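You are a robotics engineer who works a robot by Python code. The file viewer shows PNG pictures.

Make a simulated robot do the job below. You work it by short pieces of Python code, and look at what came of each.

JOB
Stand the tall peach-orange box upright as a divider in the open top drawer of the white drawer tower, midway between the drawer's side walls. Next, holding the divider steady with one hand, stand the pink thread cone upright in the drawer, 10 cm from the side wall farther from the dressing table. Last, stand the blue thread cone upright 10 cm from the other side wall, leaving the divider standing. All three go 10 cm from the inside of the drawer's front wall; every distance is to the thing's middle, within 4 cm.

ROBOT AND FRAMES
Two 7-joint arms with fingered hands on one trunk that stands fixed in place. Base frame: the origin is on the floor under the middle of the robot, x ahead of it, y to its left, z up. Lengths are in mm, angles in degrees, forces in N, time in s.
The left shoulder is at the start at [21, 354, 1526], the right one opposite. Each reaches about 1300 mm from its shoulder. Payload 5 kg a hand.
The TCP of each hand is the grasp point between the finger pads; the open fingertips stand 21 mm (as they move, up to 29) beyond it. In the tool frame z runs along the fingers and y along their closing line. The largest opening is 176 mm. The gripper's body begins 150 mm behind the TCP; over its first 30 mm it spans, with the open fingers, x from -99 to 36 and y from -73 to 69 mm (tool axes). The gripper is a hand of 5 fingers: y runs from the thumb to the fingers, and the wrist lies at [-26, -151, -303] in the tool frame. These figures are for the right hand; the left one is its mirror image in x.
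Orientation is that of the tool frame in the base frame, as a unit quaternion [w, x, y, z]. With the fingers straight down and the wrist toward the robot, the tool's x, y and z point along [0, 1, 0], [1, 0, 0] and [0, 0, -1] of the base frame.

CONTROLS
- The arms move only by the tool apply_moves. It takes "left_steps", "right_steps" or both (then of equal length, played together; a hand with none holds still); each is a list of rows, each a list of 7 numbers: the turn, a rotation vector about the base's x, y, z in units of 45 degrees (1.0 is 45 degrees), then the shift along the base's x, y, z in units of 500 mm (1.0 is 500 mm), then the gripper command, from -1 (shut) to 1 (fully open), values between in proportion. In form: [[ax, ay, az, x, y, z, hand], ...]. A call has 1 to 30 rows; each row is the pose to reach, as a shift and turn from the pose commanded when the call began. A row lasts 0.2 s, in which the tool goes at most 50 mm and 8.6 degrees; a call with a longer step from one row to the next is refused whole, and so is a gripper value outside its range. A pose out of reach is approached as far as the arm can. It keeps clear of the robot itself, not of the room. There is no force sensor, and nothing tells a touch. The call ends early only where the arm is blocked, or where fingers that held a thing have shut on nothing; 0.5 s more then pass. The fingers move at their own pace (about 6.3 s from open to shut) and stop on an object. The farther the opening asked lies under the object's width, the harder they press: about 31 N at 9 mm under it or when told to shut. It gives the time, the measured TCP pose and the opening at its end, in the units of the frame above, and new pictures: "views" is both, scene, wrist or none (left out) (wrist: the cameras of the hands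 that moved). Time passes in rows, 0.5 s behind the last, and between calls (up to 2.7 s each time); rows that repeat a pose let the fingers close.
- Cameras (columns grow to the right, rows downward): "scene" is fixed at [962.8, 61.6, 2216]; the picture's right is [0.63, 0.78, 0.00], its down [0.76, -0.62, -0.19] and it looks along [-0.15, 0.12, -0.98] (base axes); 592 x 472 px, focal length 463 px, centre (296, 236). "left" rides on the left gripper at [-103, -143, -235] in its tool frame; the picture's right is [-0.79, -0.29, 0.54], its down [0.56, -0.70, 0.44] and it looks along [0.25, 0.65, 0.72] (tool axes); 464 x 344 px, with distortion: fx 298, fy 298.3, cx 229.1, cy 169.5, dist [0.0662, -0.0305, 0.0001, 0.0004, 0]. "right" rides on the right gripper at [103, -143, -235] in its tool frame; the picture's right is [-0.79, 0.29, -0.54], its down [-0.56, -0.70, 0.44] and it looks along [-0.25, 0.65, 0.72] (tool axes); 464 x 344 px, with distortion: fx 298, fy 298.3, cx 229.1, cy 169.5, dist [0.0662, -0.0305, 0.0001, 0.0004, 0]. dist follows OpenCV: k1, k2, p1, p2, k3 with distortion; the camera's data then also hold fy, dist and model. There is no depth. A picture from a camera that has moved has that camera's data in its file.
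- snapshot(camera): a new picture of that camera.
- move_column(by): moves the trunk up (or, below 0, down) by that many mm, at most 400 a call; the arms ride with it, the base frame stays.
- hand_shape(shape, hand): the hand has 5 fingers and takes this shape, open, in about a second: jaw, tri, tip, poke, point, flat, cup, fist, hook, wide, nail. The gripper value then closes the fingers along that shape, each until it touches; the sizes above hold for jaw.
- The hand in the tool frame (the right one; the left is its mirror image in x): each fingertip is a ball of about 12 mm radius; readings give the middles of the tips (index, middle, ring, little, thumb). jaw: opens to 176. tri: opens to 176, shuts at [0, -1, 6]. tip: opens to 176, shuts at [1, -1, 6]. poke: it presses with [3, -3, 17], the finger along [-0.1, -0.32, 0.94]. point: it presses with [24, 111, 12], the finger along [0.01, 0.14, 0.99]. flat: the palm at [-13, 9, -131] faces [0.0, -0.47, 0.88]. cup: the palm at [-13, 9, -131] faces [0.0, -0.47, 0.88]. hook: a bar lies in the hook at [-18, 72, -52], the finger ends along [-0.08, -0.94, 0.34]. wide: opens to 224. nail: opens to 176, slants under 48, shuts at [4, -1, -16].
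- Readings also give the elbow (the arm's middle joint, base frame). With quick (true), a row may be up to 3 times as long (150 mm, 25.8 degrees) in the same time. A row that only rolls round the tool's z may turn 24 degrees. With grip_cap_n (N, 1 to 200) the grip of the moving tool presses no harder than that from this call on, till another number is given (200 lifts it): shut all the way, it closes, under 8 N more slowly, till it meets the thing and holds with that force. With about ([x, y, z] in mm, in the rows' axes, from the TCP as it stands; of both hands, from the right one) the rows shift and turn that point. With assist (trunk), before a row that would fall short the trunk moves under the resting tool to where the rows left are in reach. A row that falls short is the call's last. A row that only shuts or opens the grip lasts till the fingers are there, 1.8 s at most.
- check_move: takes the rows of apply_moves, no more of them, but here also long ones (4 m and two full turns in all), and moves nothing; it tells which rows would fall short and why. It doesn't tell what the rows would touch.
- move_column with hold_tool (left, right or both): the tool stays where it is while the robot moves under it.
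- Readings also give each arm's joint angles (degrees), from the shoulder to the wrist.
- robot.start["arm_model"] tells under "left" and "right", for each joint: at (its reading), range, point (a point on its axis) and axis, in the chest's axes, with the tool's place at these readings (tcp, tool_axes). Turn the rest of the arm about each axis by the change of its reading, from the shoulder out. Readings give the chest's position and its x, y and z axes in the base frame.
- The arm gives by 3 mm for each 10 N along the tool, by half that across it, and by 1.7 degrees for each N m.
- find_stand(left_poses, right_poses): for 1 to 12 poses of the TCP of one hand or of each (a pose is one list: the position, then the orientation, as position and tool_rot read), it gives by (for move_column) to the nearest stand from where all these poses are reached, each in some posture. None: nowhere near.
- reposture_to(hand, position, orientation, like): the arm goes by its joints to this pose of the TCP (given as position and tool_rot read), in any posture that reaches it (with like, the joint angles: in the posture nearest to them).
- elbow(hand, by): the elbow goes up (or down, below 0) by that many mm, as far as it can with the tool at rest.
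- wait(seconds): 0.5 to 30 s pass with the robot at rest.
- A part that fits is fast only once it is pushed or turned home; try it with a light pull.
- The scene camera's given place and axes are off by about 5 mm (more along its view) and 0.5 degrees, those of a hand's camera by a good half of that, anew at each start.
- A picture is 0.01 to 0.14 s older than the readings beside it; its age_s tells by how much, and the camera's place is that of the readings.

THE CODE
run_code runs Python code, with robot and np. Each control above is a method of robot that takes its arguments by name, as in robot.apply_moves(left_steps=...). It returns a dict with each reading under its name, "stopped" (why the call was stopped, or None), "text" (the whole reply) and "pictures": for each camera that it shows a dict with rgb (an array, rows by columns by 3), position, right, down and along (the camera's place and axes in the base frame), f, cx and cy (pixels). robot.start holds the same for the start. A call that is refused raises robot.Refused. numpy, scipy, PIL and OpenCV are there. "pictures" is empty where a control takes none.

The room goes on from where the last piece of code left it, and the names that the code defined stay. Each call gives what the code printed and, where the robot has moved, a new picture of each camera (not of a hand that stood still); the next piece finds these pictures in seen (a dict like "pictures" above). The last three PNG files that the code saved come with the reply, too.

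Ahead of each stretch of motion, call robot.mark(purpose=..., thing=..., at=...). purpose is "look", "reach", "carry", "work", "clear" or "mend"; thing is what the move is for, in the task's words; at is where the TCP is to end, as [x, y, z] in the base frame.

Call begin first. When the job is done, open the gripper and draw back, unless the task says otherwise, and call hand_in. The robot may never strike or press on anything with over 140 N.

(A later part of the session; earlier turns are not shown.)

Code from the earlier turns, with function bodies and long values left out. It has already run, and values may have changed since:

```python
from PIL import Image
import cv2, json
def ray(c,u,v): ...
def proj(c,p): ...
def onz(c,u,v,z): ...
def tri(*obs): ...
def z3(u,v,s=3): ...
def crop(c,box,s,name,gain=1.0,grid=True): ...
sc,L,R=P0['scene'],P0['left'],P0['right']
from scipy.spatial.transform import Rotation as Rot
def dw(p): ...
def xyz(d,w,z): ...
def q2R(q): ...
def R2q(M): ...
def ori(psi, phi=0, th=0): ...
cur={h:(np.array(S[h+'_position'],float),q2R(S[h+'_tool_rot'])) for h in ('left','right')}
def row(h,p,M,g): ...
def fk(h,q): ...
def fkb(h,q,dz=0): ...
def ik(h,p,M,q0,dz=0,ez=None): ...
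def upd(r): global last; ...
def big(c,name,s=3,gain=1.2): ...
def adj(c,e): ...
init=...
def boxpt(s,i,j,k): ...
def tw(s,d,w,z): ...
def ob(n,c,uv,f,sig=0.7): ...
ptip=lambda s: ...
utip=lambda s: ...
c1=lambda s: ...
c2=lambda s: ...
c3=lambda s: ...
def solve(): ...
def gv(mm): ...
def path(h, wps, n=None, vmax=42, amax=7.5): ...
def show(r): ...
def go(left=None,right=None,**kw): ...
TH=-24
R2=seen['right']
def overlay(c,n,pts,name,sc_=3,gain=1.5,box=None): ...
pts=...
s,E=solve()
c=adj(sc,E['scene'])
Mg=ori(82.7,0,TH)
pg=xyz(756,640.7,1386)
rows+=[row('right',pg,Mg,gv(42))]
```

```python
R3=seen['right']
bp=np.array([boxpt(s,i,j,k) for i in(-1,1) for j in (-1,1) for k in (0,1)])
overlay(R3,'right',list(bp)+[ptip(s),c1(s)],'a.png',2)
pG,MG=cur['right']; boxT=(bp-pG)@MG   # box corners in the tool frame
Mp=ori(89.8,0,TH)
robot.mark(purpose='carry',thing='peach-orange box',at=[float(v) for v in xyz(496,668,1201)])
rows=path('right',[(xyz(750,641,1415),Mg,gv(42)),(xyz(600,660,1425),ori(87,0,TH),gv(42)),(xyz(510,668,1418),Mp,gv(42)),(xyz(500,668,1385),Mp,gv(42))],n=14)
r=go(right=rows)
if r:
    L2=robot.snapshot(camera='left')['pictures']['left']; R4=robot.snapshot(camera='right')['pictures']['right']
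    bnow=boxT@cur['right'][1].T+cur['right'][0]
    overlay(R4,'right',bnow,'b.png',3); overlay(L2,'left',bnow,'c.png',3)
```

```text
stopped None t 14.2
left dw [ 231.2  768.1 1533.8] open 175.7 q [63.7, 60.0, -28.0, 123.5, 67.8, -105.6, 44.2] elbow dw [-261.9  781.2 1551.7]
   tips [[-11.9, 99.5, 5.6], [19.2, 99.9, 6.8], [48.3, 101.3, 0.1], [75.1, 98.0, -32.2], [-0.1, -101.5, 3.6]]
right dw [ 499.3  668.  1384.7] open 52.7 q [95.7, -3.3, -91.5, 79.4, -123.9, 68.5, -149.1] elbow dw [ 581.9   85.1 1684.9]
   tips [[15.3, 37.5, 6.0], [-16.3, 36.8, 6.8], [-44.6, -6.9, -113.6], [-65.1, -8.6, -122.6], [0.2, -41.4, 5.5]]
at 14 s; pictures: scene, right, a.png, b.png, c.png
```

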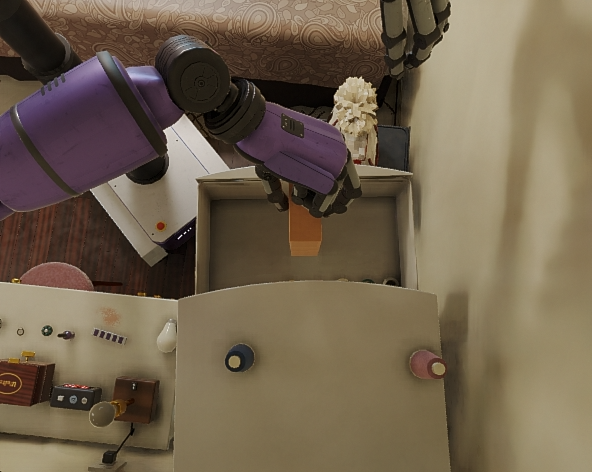

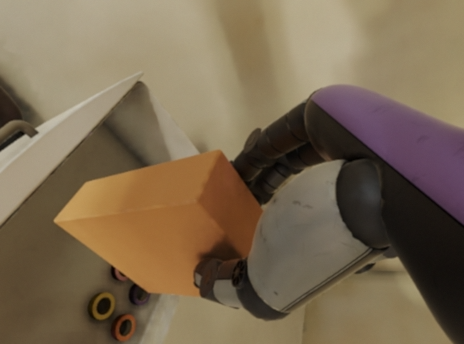

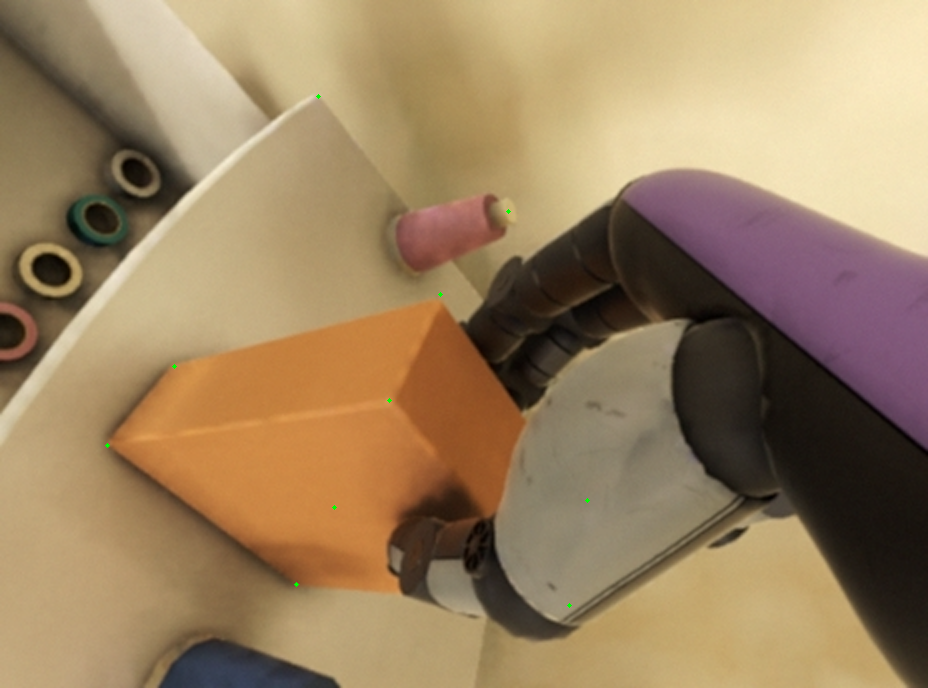

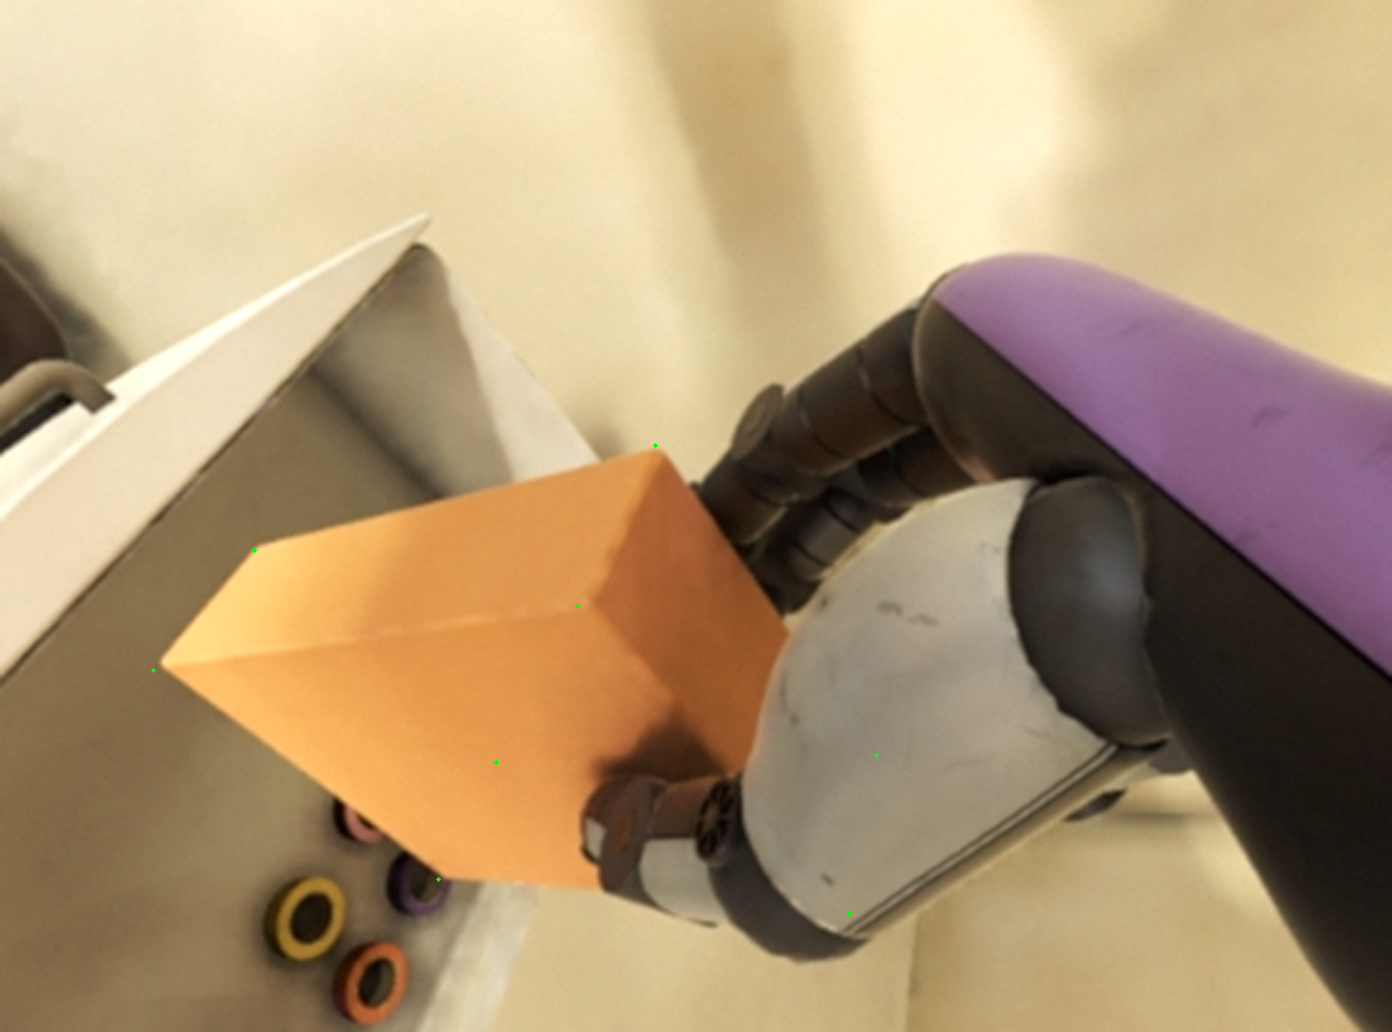

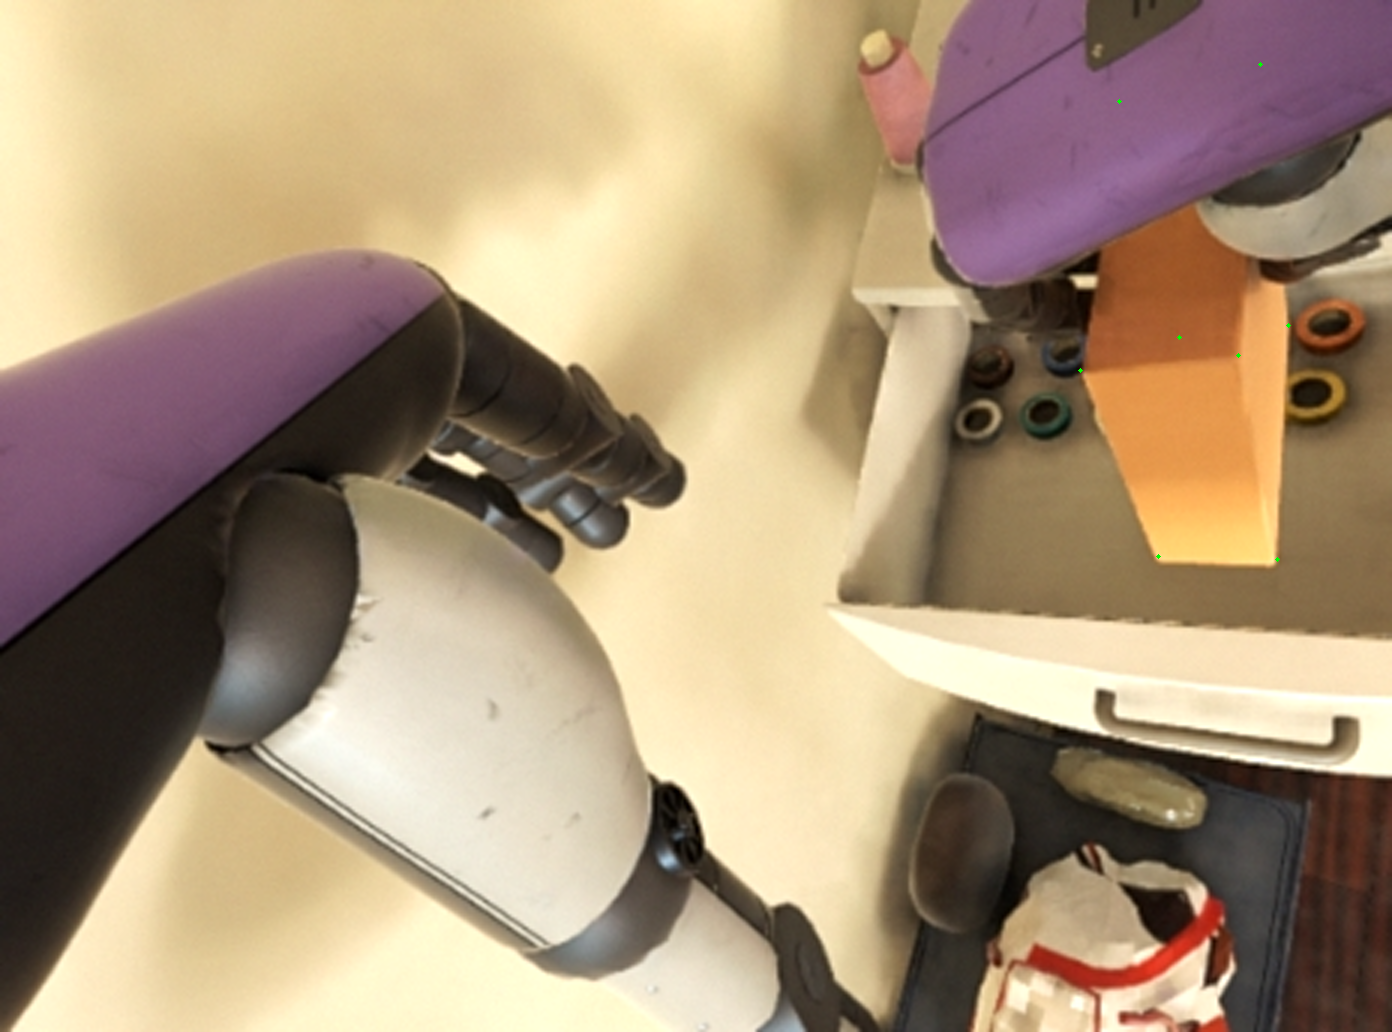

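```python
crop(R4,(70,60,210,180),8,'a.png',2.2)
crop(R3,(0,0,130,130),8,'b.png',2.4)
crop(seen['scene'],(350,160,430,300),8,'c.png',1.8)
```

```text
at 14 s; pictures: a.png, b.png, c.png
```

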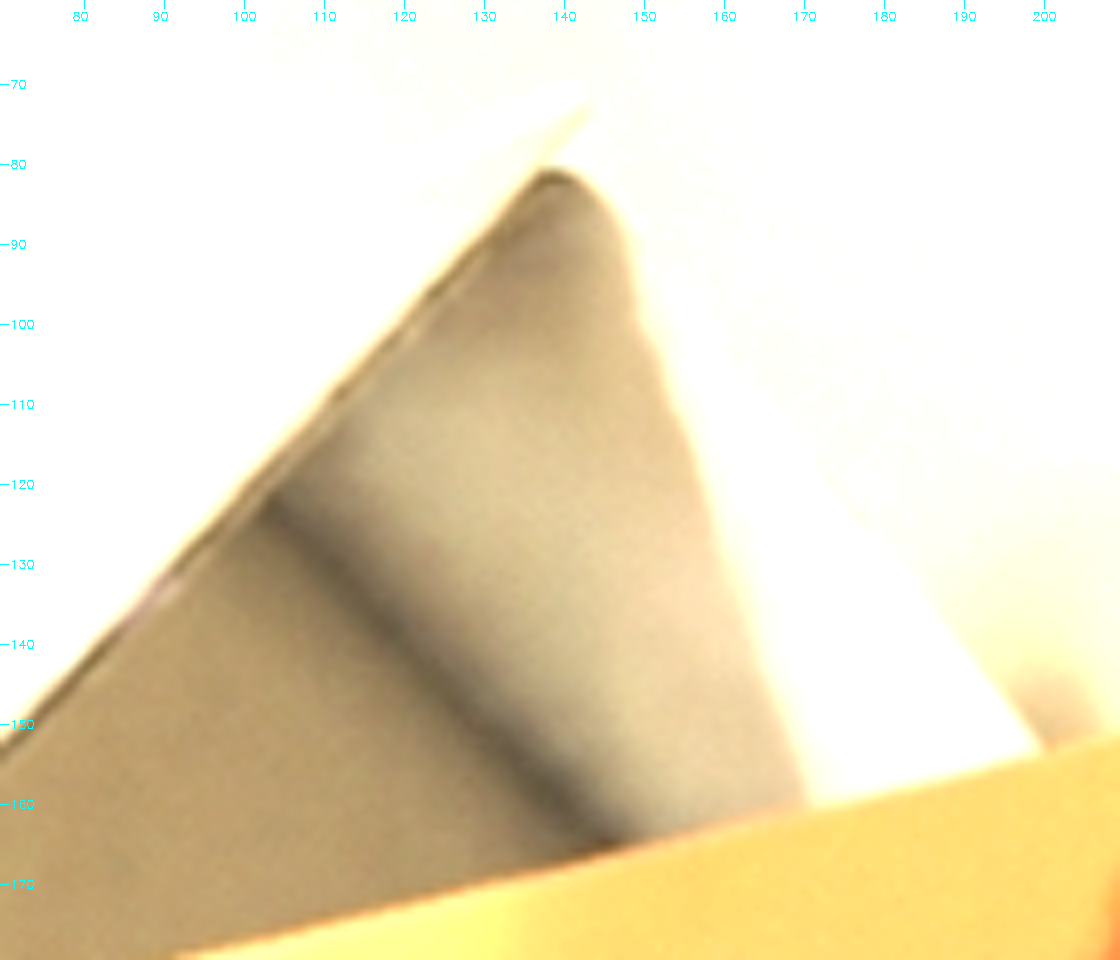

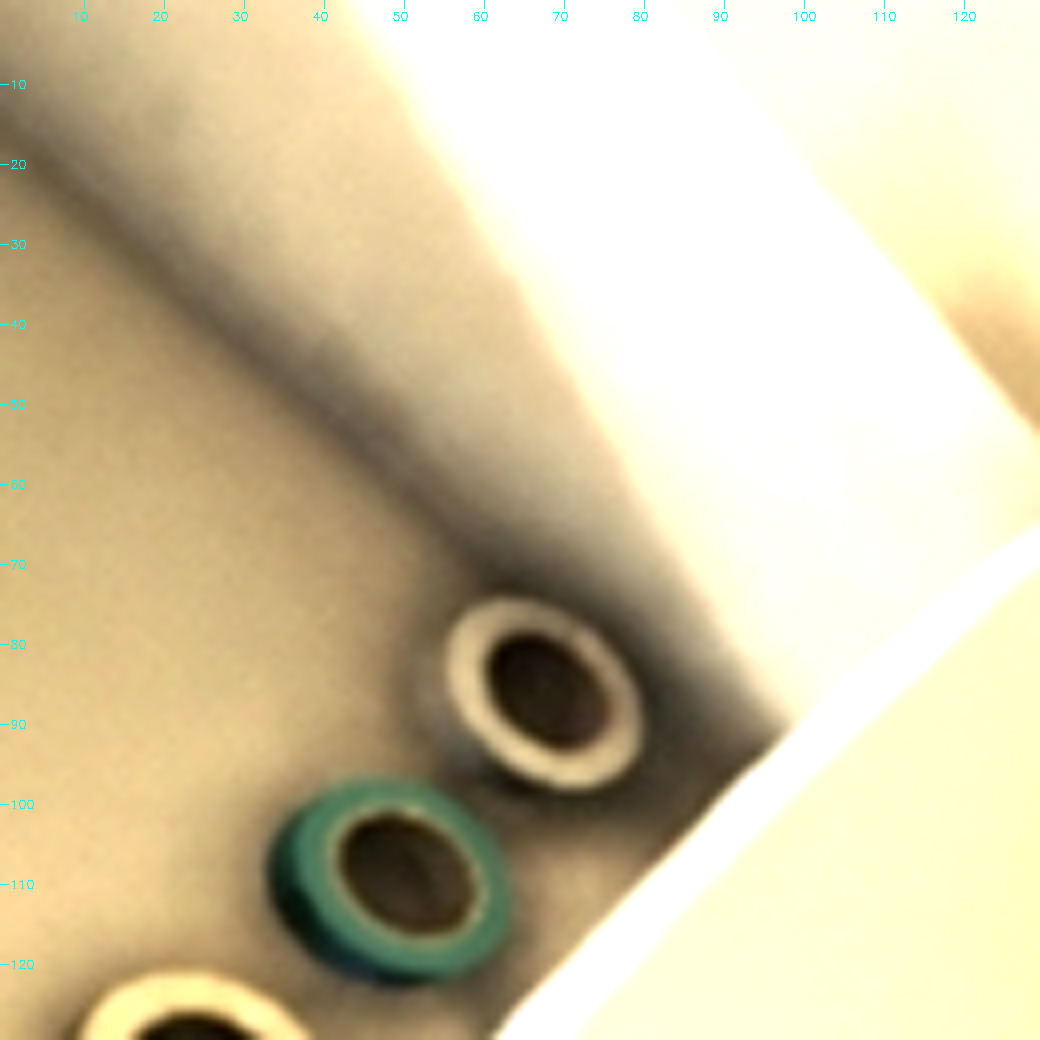

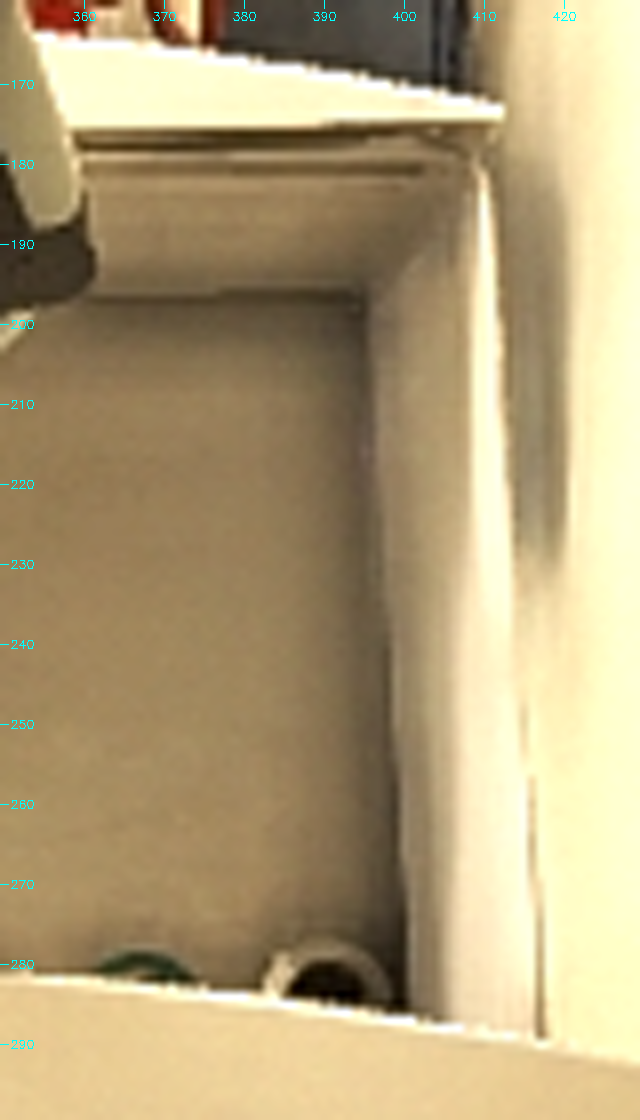

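```python
for k,(n,c,uv) in enumerate((('right',R4,(125,145)),('right',R3,(30,42.5)),('right',R3,(50,60)),('scene',sc,(399.3,260)))):
    init[f'e{k}']=520
    ob(n,c,uv,lambda s,k=k:tw(s,s[f'e{k}'],s['dw1'],s['zf']),1.0)
ob('right',R4,z3(429,214),c3)
ob('right',R4,z3(309,917),lambda s:xyz(s['s3d'],s['s3w'],s['s3z']),.5)
ob('right',R3,(67.6,85.8),lambda s:xyz(s['s0d'],s['s0w'],s['s0z']),.5)
ob('right',R3,z3(509,210,2),ptip,.6)
s,E=solve()
```

```text
{'zt': (1217.8, 2.1), 'bd': (756.7, 1.3), 'bw': (639.3, 1.6), 'ba': (-7.3, 0.3), 'bl': (156.8, 0.9), 'bt': (57.9, 0.6), 'bh': (201.2, 1.3), 'pd': (808.9, 1.9), 'pw': (907.1, 2.5), 'ud': (786.8, 1.3), 'uw': (529.0, 1.5), 'ch': (114.9, 1.3), 'td0': (665.7, 1.4), 'td1': (1060.3, 2.4), 'tw0': (393.0, 1.5), 'tw1': (948.1, 2.6), 'fd': (384.3, 1.2), 'fw': (923.0, 2.8), 'fz': (1194.2, 3.0), 'zf': (1028.7, 4.3), 'dd0': (391.0, 2.3), 'dw0': (423.3, 2.5), 'dw1': (917.2, 3.3), 'rot': (-0.2, 0.2), 's0d': (630.0, 1.6), 's0w': (886.5, 2.5), 's0z': (1048.7, 3.1), 's1d': (630.4, 1.5), 's1w': (766.0, 2.1), 's1z': (1045.3, 3.2), 's2d': (631.0, 12.3), 's2w': (705.4, 3.4), 's2z': (1048.4, 17.7), 's3d': (630.9, 5.3), 's3w': (636.5, 2.0), 's3z': (1047.6, 7.9), 'e0': (495.1, 2.7), 'e1': (548.8, 1.7), 'e2': (585.7, 1.8), 'e3': (562.5, 3.1)}
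{'scene': [3.57, 3.62, -3.51, 0.22, 0.2, 0.09], 'left': [0.39, -0.55, -0.21, -0.1, -0.02, 0.27], 'right': [-1.13, -0.48, -3.44, -0.34, -0.21, 0.0]}
cost 26.852670668862647 max 1.9910613087431273 44
at 14 s; pictures: none, as the robot has not moved
```

```python
cmdR=xyz(500,668,1385)
rows=path('right',[(xyz(495,668,1212),Mp,gv(42))],n=7)
rows+=[row('right',xyz(495,668,z),Mp,gv(42)) for z in (1206,1201,1197)]
r=go(right=rows)
R5=robot.snapshot(camera='right')['pictures']['right']; L3=robot.snapshot(camera='left')['pictures']['left']
bnow=boxT@cur['right'][1].T+cur['right'][0]
overlay(R5,'right',bnow,'b.png',3); overlay(L3,'left',bnow,'c.png',3,1.2)
print(Rot.from_matrix(cur['right'][1]@Mp.T).as_rotvec(degrees=True)); print(np.array([dw(b) for b in bnow]))
```

```text
stopped None t 16.6
left dw [ 230.7  768.  1534.2] open 175.7 q [63.5, 60.1, -27.9, 123.5, 67.8, -105.6, 44.1] elbow dw [-261.9  781.2 1551.7]
   tips [[-11.9, 99.5, 5.6], [19.2, 99.9, 6.8], [48.3, 101.3, 0.1], [75.1, 98.0, -32.2], [-0.1, -101.5, 3.6]]
right dw [ 493.9  668.  1199.1] open 52.7 q [81.7, -4.8, -96.7, 76.4, -138.4, 63.6, -144.9] elbow dw [ 570.3   93.2 1561.3]
   tips [[15.3, 37.5, 6.0], [-16.3, 36.8, 6.8], [-44.6, -6.9, -113.6], [-65.1, -8.6, -122.6], [0.2, -41.4, 5.5]]
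[-0.4 -0.1 -0.4]
[[ 415.4  640.1 1028.9]
 [ 414.5  640.1 1230.6]
 [ 416.3  698.1 1028.8]
 [ 415.4  698.2 1230.6]
 [ 572.4  637.6 1029.5]
 [ 571.5  637.6 1231.3]
 [ 573.3  695.6 1029.5]
 [ 572.4  695.7 1231.3]]
at 17 s; pictures: scene, right, b.png, c.png
```

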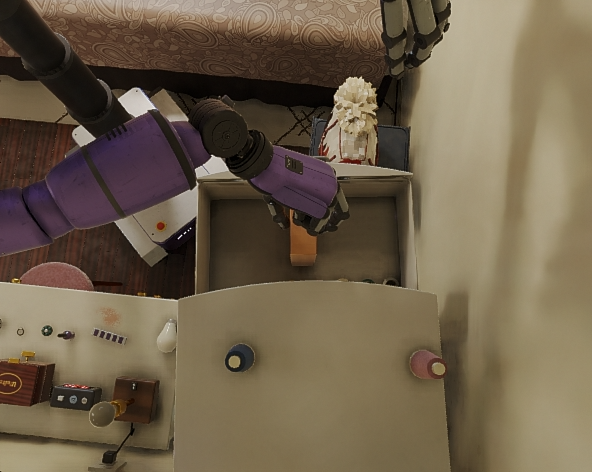

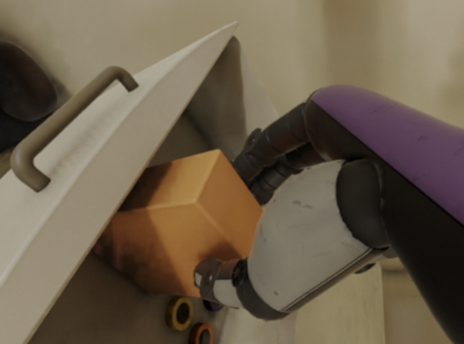

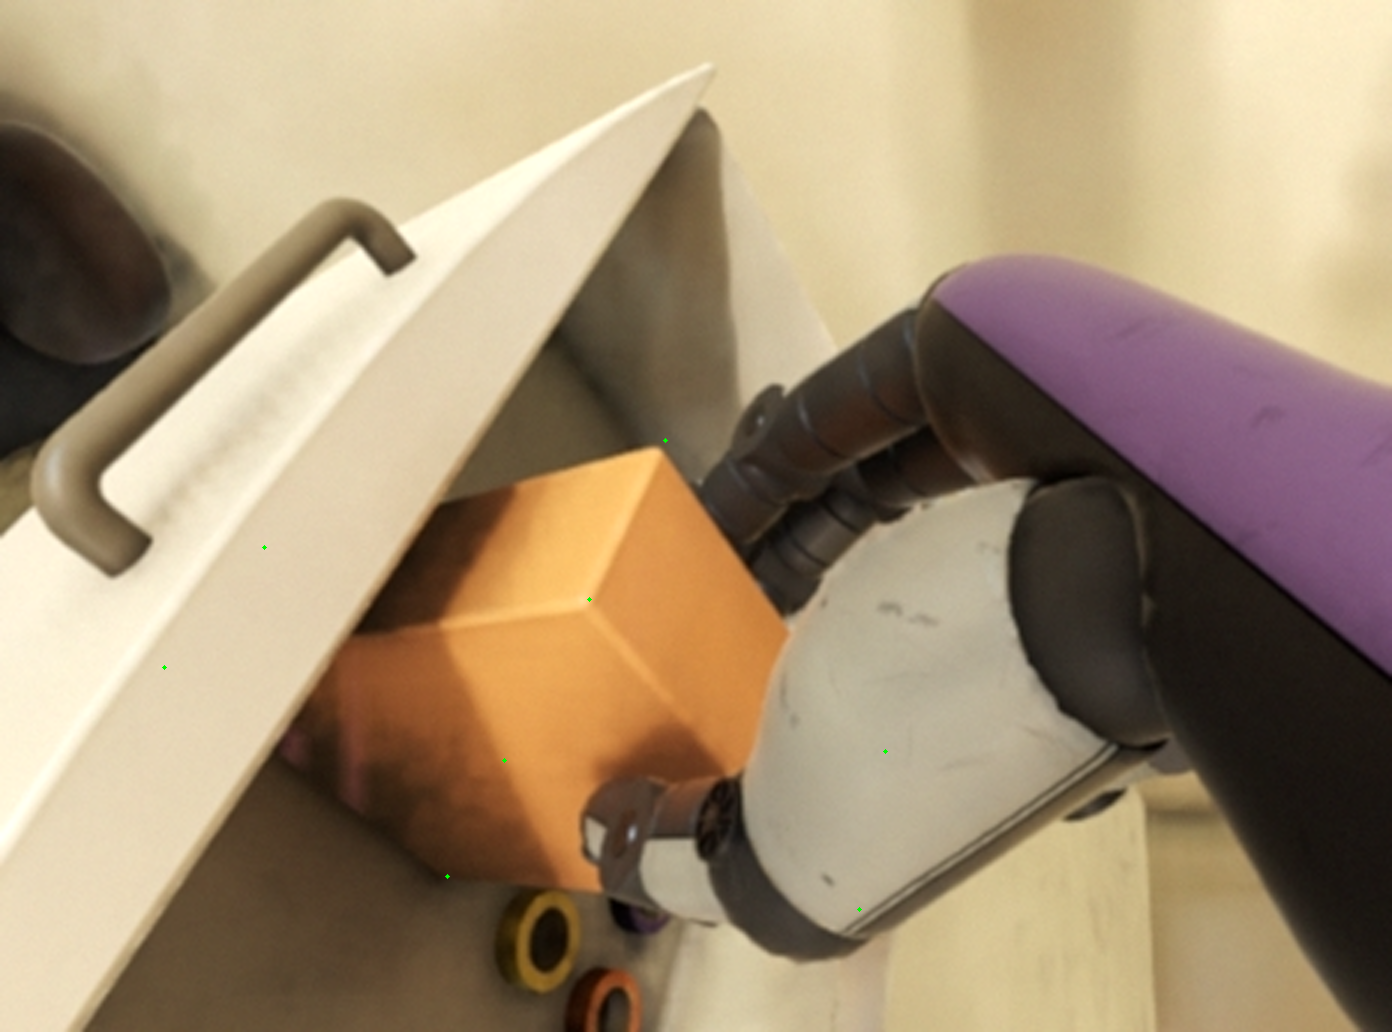

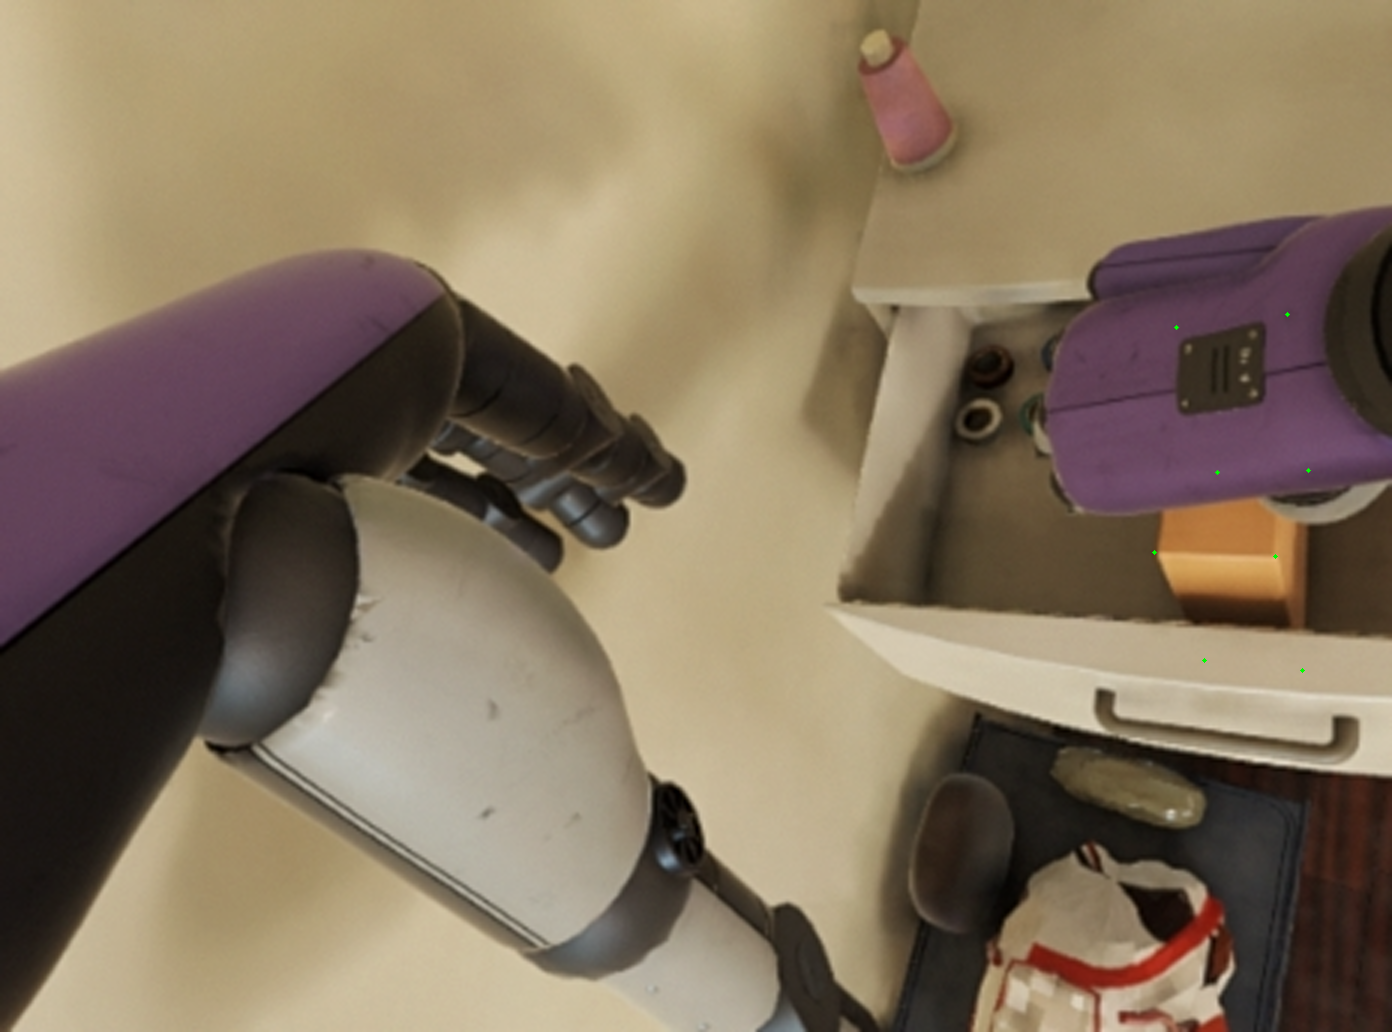

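```python
def edge(c,p0,p1,n=60):
    from scipy.ndimage import map_coordinates
    im=c['rgb'].astype(float); f=(im[...,0]-im[...,2])/(im.sum(2)+10)
    t=np.linspace(0,1,n); u=p0[0]+(p1[0]-p0[0])*t; v=p0[1]+(p1[1]-p0[1])*t
    g=np.mean([map_coordinates(f,[v,u+k],order=1) for k in range(-4,5)],0)
    a,b=g[:8].mean(),g[-8:].mean(); fr=np.clip((g-b)/(a-b),0,1).mean()
    return round(p0[1]+(p1[1]-p0[1])*fr,2)
for nm,c in (('on top',R3),('air',R4),('down',R5)):
    print(nm,edge(c,(180,150),(180,166)),edge(c,(205,144),(205,160)),edge(c,(160,284),(160,300)),edge(c,(130,272),(130,290)))
ims=[np.clip(c['rgb'][200:330,40:220]*g,0,255).astype(np.uint8) for c,g in ((R3,1.6),(R4,1.4),(R5,2.4))]
Image.fromarray(cv2.resize(np.vstack(ims),None,fx=4,fy=4,interpolation=cv2.INTER_CUBIC)).save('a.png')
crop(seen['scene'],(250,190,370,290),9,'b.png',2.0)
```

```text
on top 158.58 152.33 292.72 278.84
air 158.62 151.8 293.29 282.35
down 157.34 149.63 292.82 280.09
at 17 s; pictures: a.png, b.png
```

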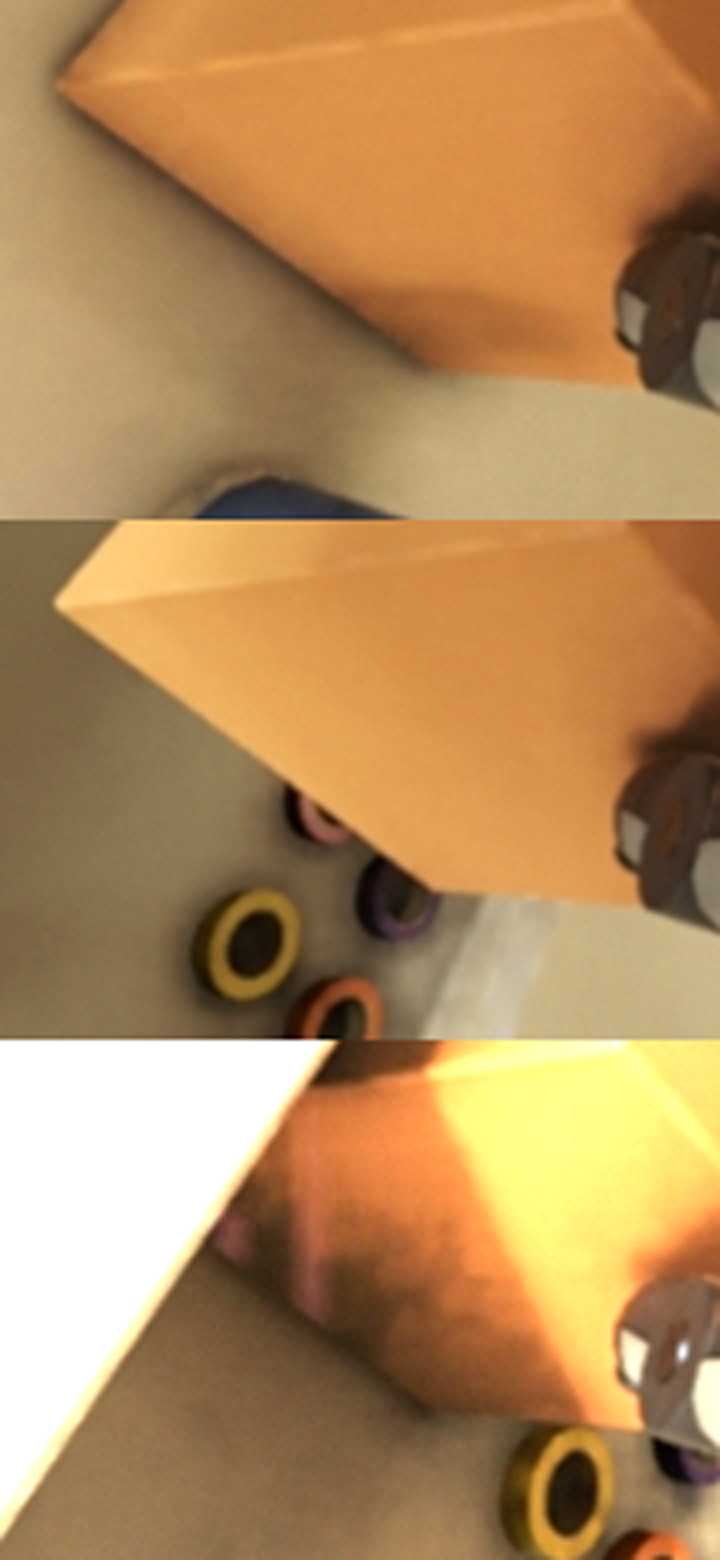

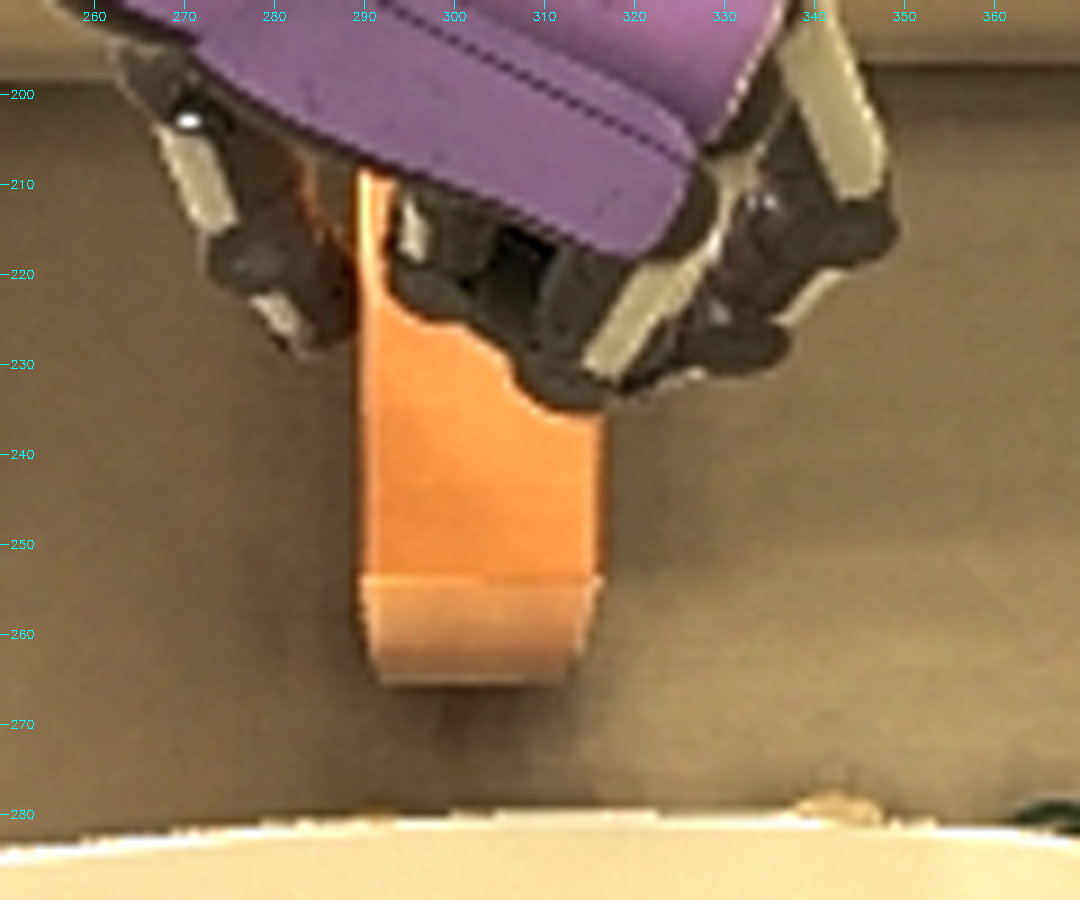

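```python
pR,MR=cur['right']
def onx(c,u,v,x):
    o,d=ray(c,u,v); o=MR.T@(o-pR); d=MR.T@d; return o+d*(x-o[0])/d[0]
cR=adj(R5,E['right']); cS=adj(seen['scene'],E['scene'])
for nm,a,b in (('thumb IP',z3(622,835),(278,217)),('thumb MCP',z3(760,870),(270,197))):
    p,e=tri((cR,*a),(cS,*b)); print(nm,MR.T@(p-pR),e)
for x in (0,10):
    print('R thumb outer',x,[onx(cR,*z3(u,v),x) for u,v in ((605,888),(700,925),(800,960),(1000,835),(1160,745))])
    print('S thumb outer',x,[onx(cS,u,v,x) for u,v in ((281,229),(272,219),(262.5,197))])
print('mid PIP',onx(cS,349.5,215,-17),'DIP',onx(cS,337.5,228,-16),'ring knuckle',onx(cS,314,235,-46),'little',onx(cS,314,235,-75),onx(cS,297,224,-70),'palm edge',onx(cS,320,218,-99))
c=adj(sc,E['scene']); zt=s['zt']
print('base dia',np.linalg.norm(onz(c,241,342.5,zt)-xyz(s['ud'],s['uw'],zt))*2,'top dia',np.linalg.norm(onz(c,224.3,360.5,zt+100)-onz(c,245.3,360.5,zt+100)))
def conepts(p,M=np.eye(3)):
    return [np.array(p)+M@np.array([r*np.cos(a),r*np.sin(a),h]) for r,h in ((28,0),(19.5,100),(11.5,115)) for a in np.linspace(0,6.283,16,endpoint=False)]
overlay(R,'right',conepts(xyz(s['ud'],s['uw'],zt)),'a.png',7,1.5,(0,70,110,180))
overlay(R3,'right',conepts(xyz(s['pd'],s['pw'],zt)),'b.png',8,1.5,(180,80,280,150))
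```

```text
thumb IP [  7.5 -55.2  -8.6] [2.6, 2.6]
thumb MCP [  6.3 -72.5 -78.2] [0.0, 0.0]
R thumb outer 0 [array([  0. , -61. ,   9.1]), array([  0. , -77.6, -49.1]), array([  0. , -88.2, -88.8]), array([  -0. ,  -72.3, -135.2]), array([   0. ,  -63.8, -163.6])]
S thumb outer 0 [array([  0. , -51.7,  28.7]), array([  0. , -70.9,  -9.5]), array([  0. , -87.8, -85.9])]
R thumb outer 10 [array([ 10. , -68.9, -14.1]), array([ 10. , -83.9, -66.9]), array([  10. ,  -93.5, -102.8]), array([  10. ,  -79.1, -144.8]), array([  10. ,  -71.4, -170.5])]
S thumb outer 10 [array([ 10. , -52.1,  42.3]), array([ 10. , -71.6,   3.5]), array([ 10. , -88.8, -74. ])]
mid PIP [-17.   98.3 -43. ] DIP [-16.   76.    5.3] ring knuckle [-46.   21.5 -10.6] little [-75.   19.1 -51.3] [-70.  -16.2 -83.2] palm edge [ -99.    26.6 -140. ]
base dia 59.16958203343778 top dia 39.51852957257132
at 17 s; pictures: a.png, b.png
```

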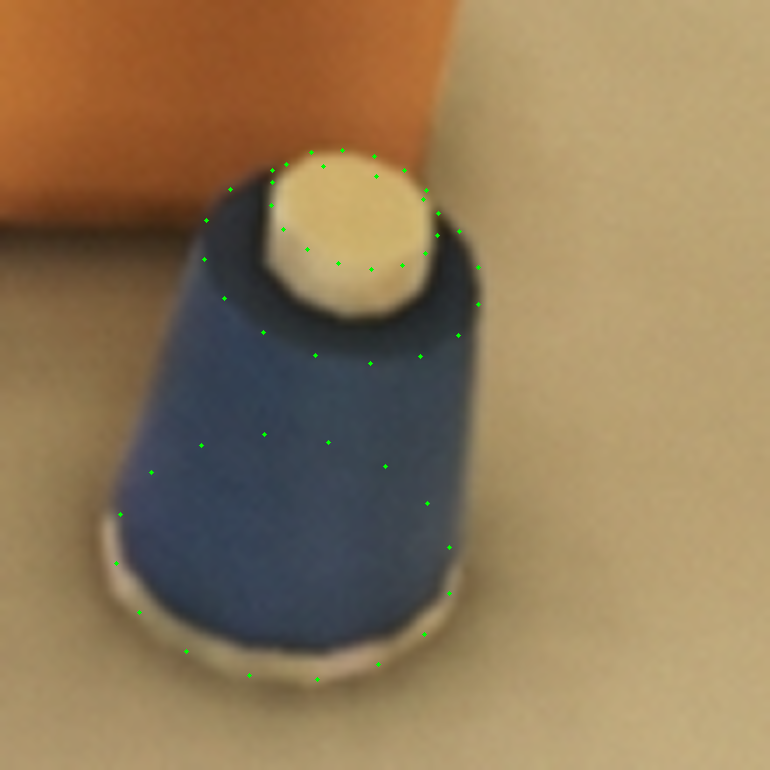

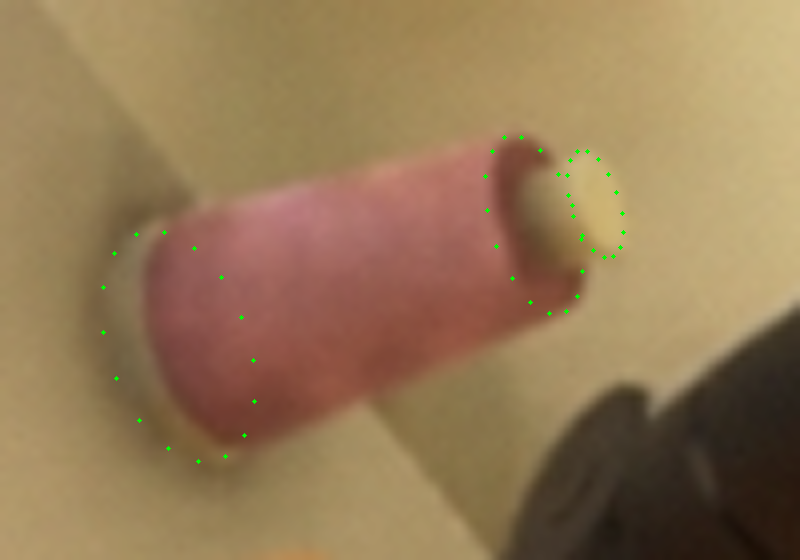

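```python
def oriL(psi,phi,th): return ori(psi,phi,-th)   # th>0: lean to the little finger's side
GC=np.array([0,-1,6.])
pc=xyz(s['pd'],s['pw'],zt+78)
for th in (-10,0,8,16,24):
    for phi in np.arange(0,24,1.5):
        wv=dw(oriL(0,phi,th)@np.array([26,-151,-303])); psi=211.3-np.degrees(np.arctan2(wv[1],wv[0]))%360
        M=oriL(psi,phi,th)
        t=robot.check_move(left_steps=[row('left',pc-M@GC,M,0)])['text']
        if 'every row' in t: print(th,phi,round(psi)); break
    else: print(th,t)
def caps(op):
    k=(op-52.5)/2
    C=[((0,-41-k,5),(5,-56-k,-14),13.5),((5,-56-k,-14),(6,-70-.6*k,-80),14.5),((6,-69-.6*k,-84),(10,-55-.3*k,-122),21),((10,-55-.3*k,-122),(12,-38,-150),27),
       ((15,38+k,6),(15,57+k,-13),12.5),((15,57+k,-13),(15,73+.65*k,-55),13),((15,73+.65*k,-55),(15,52,-118),13.5),
       ((-16,38+k,7),(-16,62+k,-9),12.5),((-16,62+k,-9),(-17,84+.65*k,-52),13.5),((-17,84+.65*k,-52),(-17,55,-120),13.5),
       ((-48,48,-122),(-46,18,-57),13),((-46,18,-57),(-45,-18,-82),13),((-45,-18,-82),(-44,-8,-112),12),
       ((-78,38,-128),(-72,18,-72),13),((-72,18,-72),(-68,-15,-92),13),((-68,-15,-92),(-65,-9,-122),12)]
    for x in (14,-10,-35,-58,-77):
        C.append(((x,50 if x>-50 else 32,-135 if x>-50 else -143),(x*.85-3,-55,-195),23))
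    C+=[((-26,-85,-220),(-26,-151,-303),48),((103,-143,-235),(103,-146,-240),30),((95,-143,-240),(0,-115,-255),12)]
    return C
def spheres(h,op):
    out=[]
    for a,b,r_ in caps(op):
        a,b=np.array(a,float),np.array(b,float); n=max(2,int(np.linalg.norm(b-a)/10)+1)
        for t in np.linspace(0,1,n): out.append(np.r_[a+(b-a)*t,r_])
    out=np.array(out)
    if h=='left': out[:,0]*=-1
    return out
def world(sp,p,M): return np.c_[sp[:,:3]@M.T+p,sp[:,3]]
def drawsp(c,n,sp,name,box,k,gain=1.4):
    x0,y0,x1,y1=box; im=cv2.resize(np.clip(c['rgb'][y0:y1,x0:x1]*gain,0,255).astype(np.uint8),None,fx=k,fy=k,interpolation=cv2.INTER_CUBIC)
    c=adj(c,E[n]); m=np.zeros(im.shape[:2],np.uint8)
    for q,(u,v) in zip(sp,proj(c,sp[:,:3])):
        dep=(q[:3]-c['position'])@c['along']
        if dep>60 and abs(u)<2000 and abs(v)<2000: cv2.circle(m,(int((u-x0+.5)*k),int((v-y0+.5)*k)),int(q[3]*c['f']/dep*k),255,-1)
    cv2.drawContours(im,cv2.findContours(m,cv2.RETR_LIST,cv2.CHAIN_APPROX_NONE)[0],-1,(0,255,0),1); Image.fromarray(im).save(name)
SR=world(spheres('right',52.5),pR,MR)
drawsp(seen['scene'],'scene',SR,'a.png',(180,80,380,260),6); drawsp(L3,'left',SR,'b.png',(300,30,464,220),6)
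```

```text
-10 13.5 26
0 13.5 38
8 12.0 48
16 9.0 58
24 3.0 72
at 17 s; pictures: scene, a.png, b.png
```

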